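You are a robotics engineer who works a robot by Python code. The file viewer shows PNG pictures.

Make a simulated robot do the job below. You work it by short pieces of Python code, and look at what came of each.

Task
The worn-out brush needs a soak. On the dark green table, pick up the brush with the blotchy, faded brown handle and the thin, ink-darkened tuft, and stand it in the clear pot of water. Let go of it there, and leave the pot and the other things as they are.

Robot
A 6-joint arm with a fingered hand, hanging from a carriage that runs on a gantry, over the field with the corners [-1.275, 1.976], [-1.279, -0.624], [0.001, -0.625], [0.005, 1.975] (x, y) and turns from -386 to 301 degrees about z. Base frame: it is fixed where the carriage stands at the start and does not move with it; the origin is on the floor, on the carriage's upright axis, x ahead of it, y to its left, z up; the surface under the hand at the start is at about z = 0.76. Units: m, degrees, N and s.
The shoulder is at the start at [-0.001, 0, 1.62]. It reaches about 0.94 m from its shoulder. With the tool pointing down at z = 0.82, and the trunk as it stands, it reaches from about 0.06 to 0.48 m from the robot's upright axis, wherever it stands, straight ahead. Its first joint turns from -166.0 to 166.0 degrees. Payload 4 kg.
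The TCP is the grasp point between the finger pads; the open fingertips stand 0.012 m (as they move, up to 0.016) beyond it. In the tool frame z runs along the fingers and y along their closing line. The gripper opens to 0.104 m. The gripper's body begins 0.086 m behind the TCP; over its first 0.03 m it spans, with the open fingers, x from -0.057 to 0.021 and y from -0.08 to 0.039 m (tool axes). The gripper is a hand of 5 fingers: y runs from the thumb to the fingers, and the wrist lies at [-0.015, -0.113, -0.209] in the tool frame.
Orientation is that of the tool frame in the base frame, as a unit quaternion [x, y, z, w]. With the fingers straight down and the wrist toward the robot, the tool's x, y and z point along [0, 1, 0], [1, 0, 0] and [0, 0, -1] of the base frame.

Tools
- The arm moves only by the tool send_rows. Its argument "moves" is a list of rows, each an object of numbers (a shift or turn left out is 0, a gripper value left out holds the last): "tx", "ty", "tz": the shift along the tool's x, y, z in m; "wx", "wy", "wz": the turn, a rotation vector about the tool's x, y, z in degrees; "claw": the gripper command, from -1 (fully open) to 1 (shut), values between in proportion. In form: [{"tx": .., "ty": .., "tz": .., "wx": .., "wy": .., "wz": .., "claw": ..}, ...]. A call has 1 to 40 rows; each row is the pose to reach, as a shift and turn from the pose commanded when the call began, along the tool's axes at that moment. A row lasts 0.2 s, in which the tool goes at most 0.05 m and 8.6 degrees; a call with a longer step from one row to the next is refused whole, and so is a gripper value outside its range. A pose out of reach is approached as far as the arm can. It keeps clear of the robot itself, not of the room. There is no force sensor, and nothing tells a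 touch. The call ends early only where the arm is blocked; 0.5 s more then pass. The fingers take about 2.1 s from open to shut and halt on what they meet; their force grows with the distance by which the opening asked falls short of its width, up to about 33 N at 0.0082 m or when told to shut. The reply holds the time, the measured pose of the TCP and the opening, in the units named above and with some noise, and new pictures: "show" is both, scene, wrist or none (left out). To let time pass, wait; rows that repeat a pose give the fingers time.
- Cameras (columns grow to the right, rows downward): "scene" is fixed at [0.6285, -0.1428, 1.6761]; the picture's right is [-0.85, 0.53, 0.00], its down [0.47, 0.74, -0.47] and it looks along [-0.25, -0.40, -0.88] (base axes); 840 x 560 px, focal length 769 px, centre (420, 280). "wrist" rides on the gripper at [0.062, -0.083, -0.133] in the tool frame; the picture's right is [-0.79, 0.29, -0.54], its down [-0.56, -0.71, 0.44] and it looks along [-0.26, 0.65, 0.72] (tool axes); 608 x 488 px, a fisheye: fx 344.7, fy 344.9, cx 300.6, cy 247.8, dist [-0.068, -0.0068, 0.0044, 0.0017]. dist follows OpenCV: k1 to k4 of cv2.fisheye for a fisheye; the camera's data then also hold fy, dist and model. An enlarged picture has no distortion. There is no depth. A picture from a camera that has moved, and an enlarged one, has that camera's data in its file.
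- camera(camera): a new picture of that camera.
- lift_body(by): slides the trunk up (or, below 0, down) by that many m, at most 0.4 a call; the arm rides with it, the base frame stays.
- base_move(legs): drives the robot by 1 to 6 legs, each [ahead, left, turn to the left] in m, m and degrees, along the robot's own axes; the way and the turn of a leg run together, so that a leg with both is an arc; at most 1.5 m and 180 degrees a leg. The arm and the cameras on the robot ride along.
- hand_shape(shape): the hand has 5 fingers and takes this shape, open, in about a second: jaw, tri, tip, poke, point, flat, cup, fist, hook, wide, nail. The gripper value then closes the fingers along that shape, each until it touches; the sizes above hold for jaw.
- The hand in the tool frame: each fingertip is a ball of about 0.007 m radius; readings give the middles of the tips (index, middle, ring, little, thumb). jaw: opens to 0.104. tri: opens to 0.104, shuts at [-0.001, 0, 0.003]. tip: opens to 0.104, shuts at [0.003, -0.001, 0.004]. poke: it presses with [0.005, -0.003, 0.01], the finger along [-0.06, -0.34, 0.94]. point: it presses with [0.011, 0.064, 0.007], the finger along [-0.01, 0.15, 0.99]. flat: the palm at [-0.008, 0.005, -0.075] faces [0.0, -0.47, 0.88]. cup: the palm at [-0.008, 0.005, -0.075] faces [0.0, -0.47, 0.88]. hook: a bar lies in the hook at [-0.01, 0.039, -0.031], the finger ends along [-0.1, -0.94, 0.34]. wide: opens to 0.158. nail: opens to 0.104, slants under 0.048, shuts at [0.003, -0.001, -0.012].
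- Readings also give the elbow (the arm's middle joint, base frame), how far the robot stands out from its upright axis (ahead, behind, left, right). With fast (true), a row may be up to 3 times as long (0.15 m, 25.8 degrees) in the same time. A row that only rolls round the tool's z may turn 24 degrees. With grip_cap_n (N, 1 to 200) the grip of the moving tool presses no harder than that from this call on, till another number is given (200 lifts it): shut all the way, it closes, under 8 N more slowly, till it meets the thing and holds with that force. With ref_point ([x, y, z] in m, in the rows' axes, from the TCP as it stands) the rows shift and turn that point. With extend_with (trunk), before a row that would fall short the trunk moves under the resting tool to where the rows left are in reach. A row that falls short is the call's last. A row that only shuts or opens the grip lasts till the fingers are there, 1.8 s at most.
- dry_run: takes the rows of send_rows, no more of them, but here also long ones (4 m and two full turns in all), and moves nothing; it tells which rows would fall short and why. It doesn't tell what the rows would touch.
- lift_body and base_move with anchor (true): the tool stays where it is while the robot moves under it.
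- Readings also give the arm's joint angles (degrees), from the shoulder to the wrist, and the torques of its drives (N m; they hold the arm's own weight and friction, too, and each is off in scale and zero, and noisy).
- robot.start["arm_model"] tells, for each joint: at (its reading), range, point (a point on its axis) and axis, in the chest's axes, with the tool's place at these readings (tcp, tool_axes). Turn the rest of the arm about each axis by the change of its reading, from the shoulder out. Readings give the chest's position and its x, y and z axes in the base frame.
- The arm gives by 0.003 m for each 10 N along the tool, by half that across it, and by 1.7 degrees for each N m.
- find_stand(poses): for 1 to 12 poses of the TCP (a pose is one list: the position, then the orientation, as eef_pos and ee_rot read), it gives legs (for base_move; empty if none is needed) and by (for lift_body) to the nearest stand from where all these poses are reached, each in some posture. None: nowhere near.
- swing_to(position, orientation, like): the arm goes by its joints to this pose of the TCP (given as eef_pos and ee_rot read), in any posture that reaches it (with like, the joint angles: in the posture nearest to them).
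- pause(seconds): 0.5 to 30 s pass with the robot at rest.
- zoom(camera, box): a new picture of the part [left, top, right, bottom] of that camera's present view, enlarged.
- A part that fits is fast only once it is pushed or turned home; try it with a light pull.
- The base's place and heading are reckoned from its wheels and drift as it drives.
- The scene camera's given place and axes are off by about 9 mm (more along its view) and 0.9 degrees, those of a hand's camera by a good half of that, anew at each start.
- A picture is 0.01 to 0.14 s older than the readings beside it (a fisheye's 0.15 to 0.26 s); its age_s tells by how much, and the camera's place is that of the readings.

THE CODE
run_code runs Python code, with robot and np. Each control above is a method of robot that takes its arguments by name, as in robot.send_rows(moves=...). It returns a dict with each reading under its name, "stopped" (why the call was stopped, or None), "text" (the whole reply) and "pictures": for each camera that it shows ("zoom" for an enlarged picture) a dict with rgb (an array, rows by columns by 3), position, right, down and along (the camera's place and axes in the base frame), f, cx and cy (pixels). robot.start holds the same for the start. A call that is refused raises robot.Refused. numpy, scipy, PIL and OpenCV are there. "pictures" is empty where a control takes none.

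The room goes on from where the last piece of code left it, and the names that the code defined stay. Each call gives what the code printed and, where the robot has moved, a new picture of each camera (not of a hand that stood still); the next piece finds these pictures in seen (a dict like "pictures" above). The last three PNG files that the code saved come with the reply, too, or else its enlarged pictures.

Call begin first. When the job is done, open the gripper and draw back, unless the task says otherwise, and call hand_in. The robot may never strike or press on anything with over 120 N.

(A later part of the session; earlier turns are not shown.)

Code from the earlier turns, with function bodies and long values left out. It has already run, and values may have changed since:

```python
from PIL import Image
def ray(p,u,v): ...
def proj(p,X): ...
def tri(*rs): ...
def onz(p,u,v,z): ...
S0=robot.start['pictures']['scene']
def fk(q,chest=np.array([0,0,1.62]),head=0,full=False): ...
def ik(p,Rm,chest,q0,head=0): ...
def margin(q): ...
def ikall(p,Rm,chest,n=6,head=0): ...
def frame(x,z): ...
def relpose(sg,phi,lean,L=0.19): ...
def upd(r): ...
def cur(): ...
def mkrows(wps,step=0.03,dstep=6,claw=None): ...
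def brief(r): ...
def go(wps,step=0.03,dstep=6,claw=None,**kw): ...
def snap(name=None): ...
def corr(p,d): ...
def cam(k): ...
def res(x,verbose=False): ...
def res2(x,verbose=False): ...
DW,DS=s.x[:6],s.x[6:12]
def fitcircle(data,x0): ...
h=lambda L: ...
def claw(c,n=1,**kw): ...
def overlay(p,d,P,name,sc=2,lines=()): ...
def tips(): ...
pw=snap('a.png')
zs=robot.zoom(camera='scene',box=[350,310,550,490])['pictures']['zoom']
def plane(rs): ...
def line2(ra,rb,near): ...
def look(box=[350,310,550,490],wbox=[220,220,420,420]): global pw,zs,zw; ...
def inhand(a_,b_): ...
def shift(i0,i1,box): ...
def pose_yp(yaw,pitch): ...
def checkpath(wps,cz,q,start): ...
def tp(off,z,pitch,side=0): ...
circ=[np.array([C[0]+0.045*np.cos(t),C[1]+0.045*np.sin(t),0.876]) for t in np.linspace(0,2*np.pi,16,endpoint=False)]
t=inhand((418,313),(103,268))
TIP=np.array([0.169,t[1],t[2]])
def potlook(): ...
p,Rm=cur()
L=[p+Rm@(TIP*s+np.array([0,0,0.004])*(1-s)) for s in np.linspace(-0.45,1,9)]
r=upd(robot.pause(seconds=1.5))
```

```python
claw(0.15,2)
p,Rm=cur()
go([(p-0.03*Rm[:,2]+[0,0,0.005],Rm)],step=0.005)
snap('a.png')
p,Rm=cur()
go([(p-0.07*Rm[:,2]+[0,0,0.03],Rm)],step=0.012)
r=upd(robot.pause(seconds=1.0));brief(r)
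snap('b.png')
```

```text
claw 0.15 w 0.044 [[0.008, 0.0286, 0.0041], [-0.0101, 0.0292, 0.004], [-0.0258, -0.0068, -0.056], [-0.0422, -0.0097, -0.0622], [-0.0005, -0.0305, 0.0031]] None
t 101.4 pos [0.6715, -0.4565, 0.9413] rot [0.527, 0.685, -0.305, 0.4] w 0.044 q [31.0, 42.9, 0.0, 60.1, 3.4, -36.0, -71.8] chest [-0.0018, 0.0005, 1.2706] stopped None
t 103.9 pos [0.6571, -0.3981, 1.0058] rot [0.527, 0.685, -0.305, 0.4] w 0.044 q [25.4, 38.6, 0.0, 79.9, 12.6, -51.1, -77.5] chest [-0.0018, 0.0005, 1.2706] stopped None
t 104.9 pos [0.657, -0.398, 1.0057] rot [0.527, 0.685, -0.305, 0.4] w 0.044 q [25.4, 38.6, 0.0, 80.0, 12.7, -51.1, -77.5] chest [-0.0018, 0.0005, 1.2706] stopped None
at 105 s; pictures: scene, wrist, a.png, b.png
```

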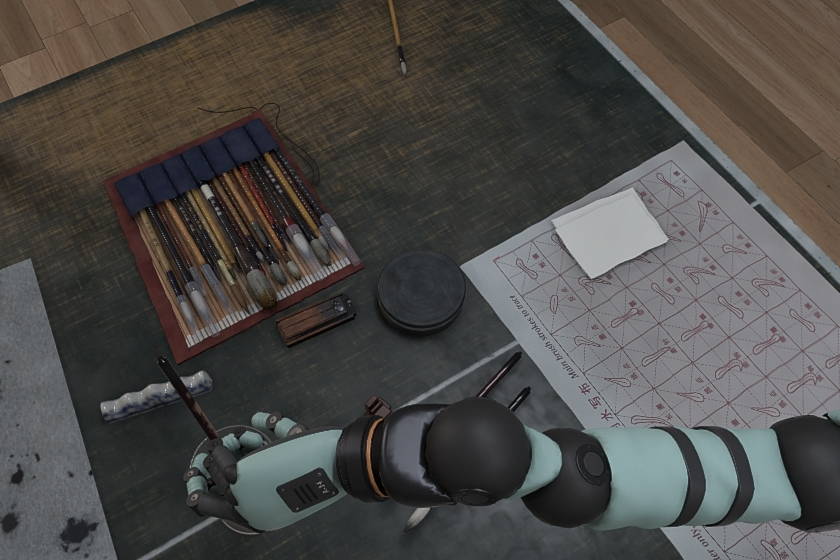

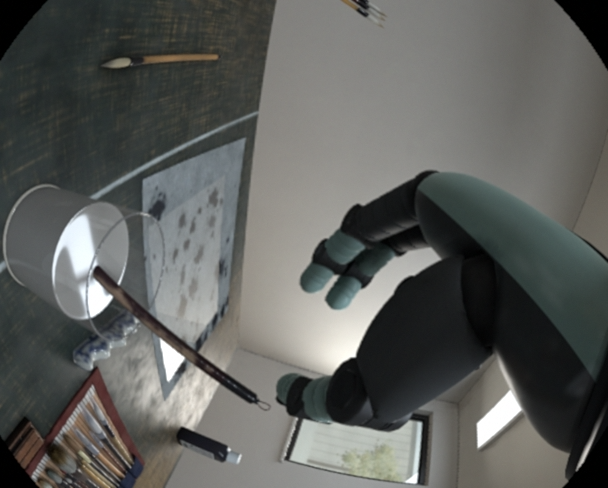

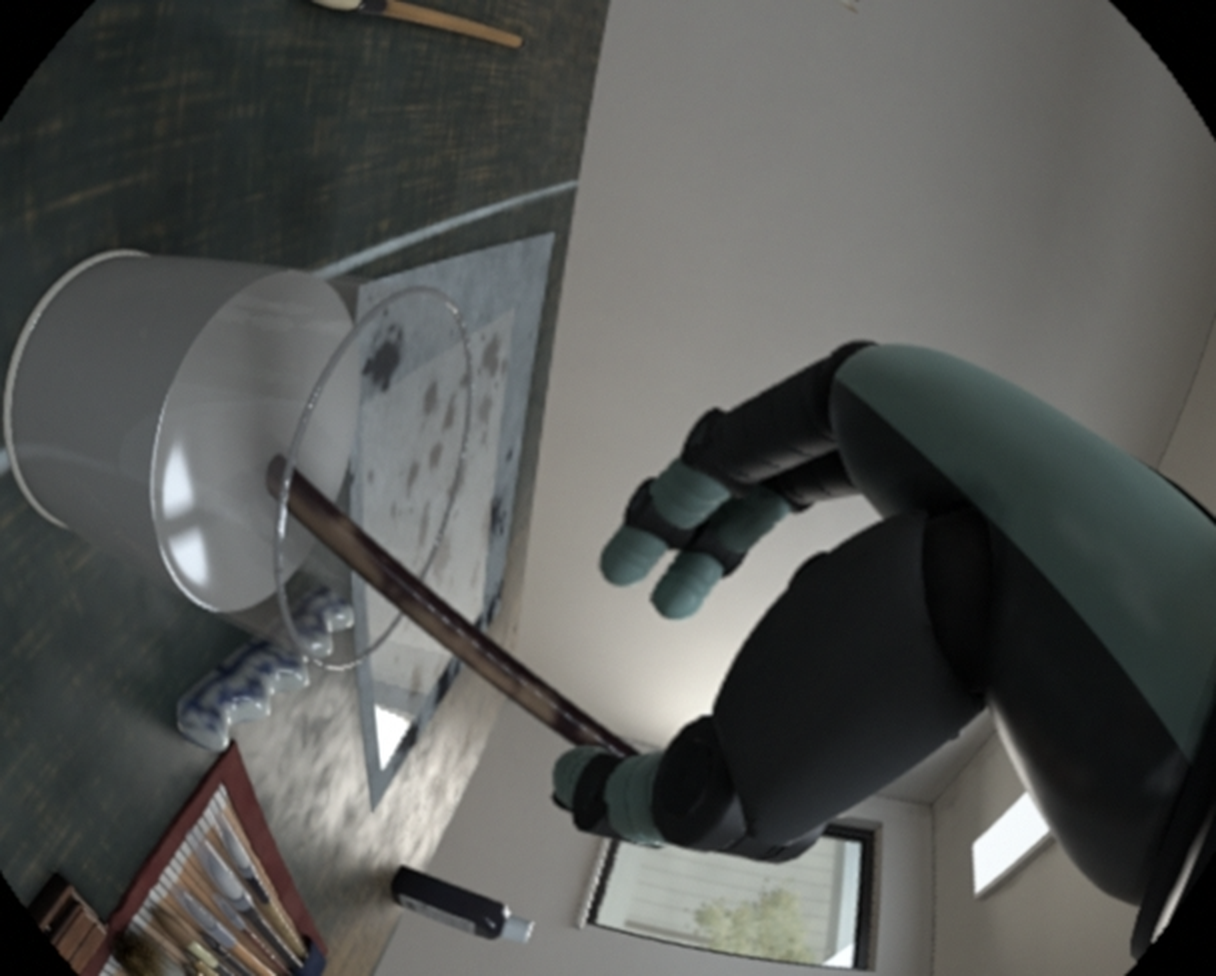

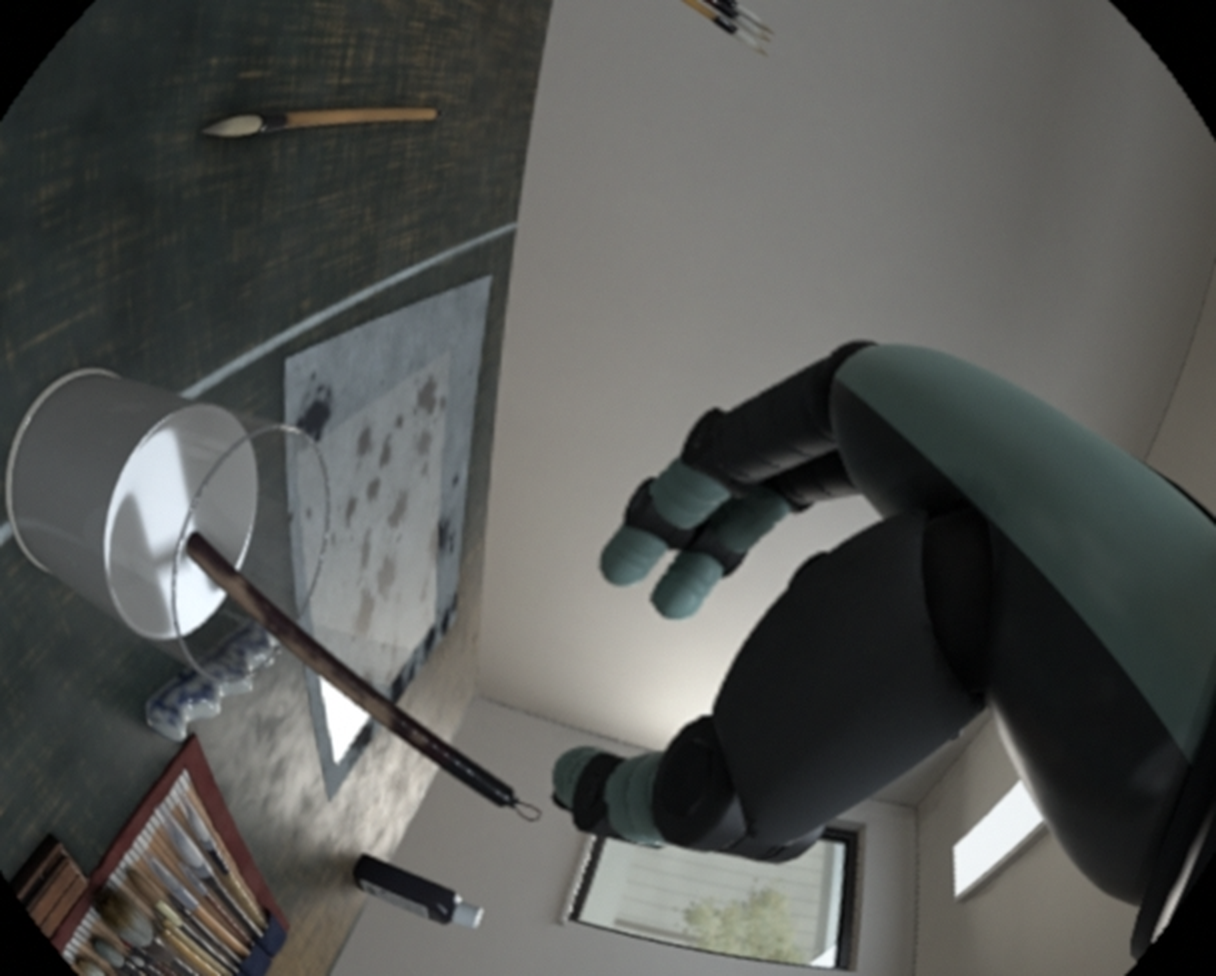

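```python
r=upd(robot.lift_body(by=0.15));brief(r)
p,Rm=cur()
go([([0.58,-0.20,1.15],Rm)],step=0.03)
claw(-1,2,grip_cap_n=200)
za=robot.zoom(camera='scene',box=[120,330,330,560])['pictures']['zoom']
r=upd(robot.pause(seconds=6));brief(r)
zb=robot.zoom(camera='scene',box=[120,330,330,560])['pictures']['zoom'];Image.fromarray(zb['rgb']).save('a.png')
print('brush end shift',shift(za['rgb'],zb['rgb'],(240,35,330,160)))
s1=robot.camera(camera='scene')['pictures']['scene']
for n,b in dict(rest=(362,394,385,425),brush2=(385,470,412,500),brush3=(403,503,432,533),ends=(505,348,535,402),stone=(378,250,466,330),pot=(240,490,297,537),tissue=(550,186,668,280)).items():
    print(n,shift(S0['rgb'],s1['rgb'],b))
Image.fromarray(np.clip(np.abs(s1['rgb'].astype(int)-S0['rgb'].astype(int))*3,0,255).astype('uint8')).save('b.png')
```

```text
t 107.8 pos [0.6559, -0.3977, 1.1545] rot [0.527, 0.685, -0.305, 0.4] w 0.044 q [25.5, 38.5, 0.0, 79.9, 12.6, -51.0, -77.4] chest [-0.0007, 0.0003, 1.4216] stopped None
t 109.8 pos [0.5792, -0.2009, 1.1506] rot [0.527, 0.684, -0.305, 0.401] w 0.044 q [-1.2, 25.5, 0.0, 108.5, 63.1, -53.4, -113.3] chest [-0.0007, 0.0002, 1.4217] stopped None
claw -1 w 0.1038 [[0.0114, 0.0582, 0.0031], [-0.0102, 0.0594, 0.004], [-0.0258, -0.0068, -0.056], [-0.0422, -0.0097, -0.0622], [-0.0004, -0.0601, 0.0016]] None
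t 117.6 pos [0.5791, -0.2008, 1.1504] rot [0.527, 0.685, -0.306, 0.4] w 0.1038 q [-1.2, 25.6, 0.0, 108.4, 63.2, -53.5, -113.4] chest [-0.0007, 0.0003, 1.4217] stopped None
brush end shift [0 0]
rest [0 0]
brush2 [0 0]
brush3 [ 1 -1]
ends [0 0]
stone [0 0]
pot [0 0]
tissue [0 0]
at 118 s; pictures: scene, wrist, a.png, b.png
```

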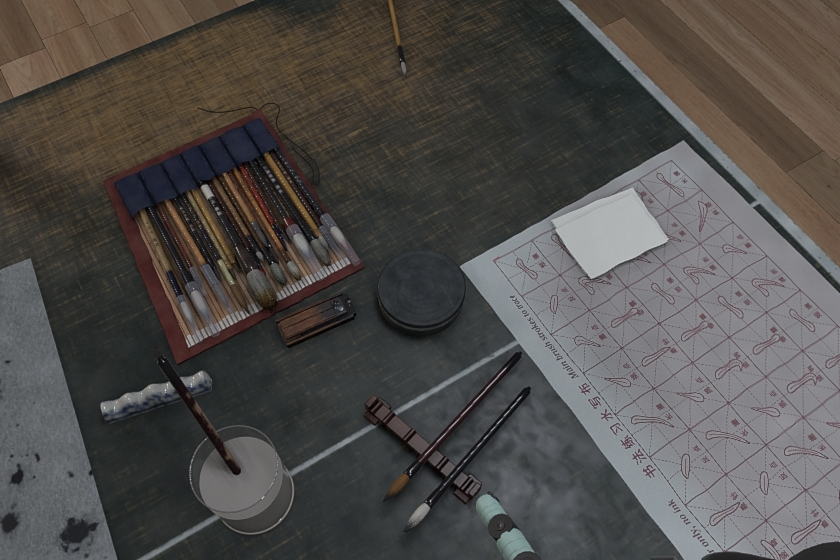

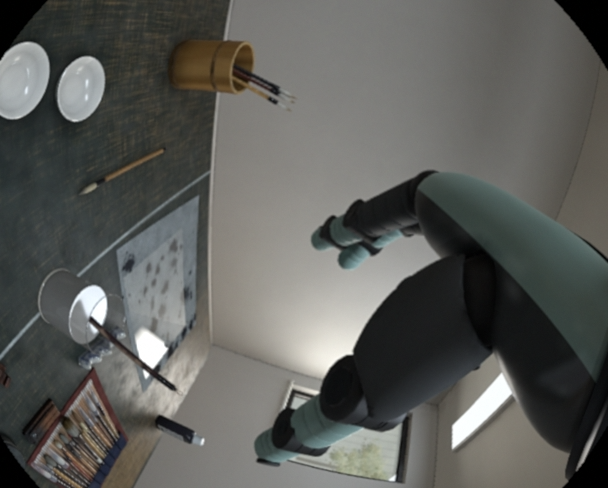

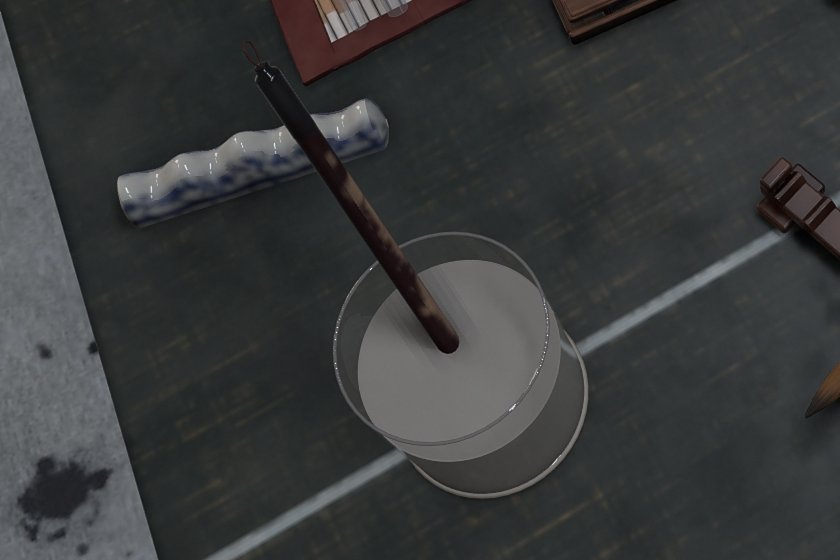

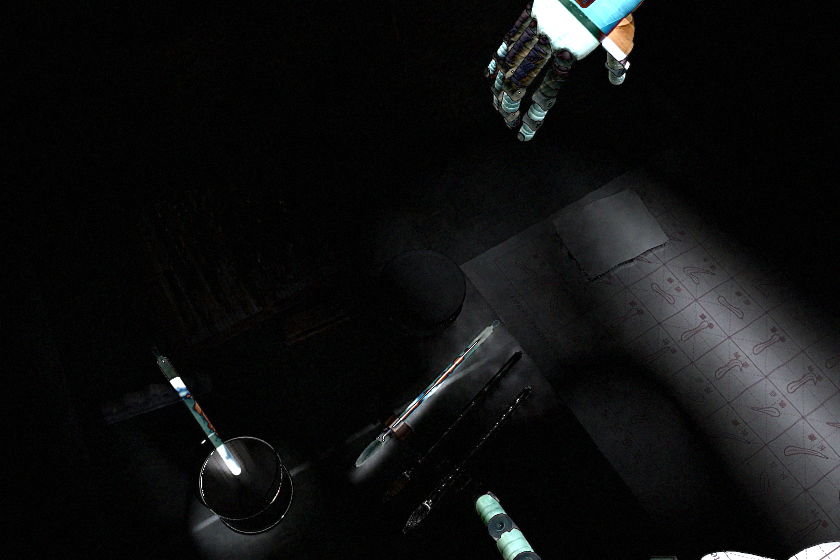

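Request:
hand_in()

```text
Handed in.
```

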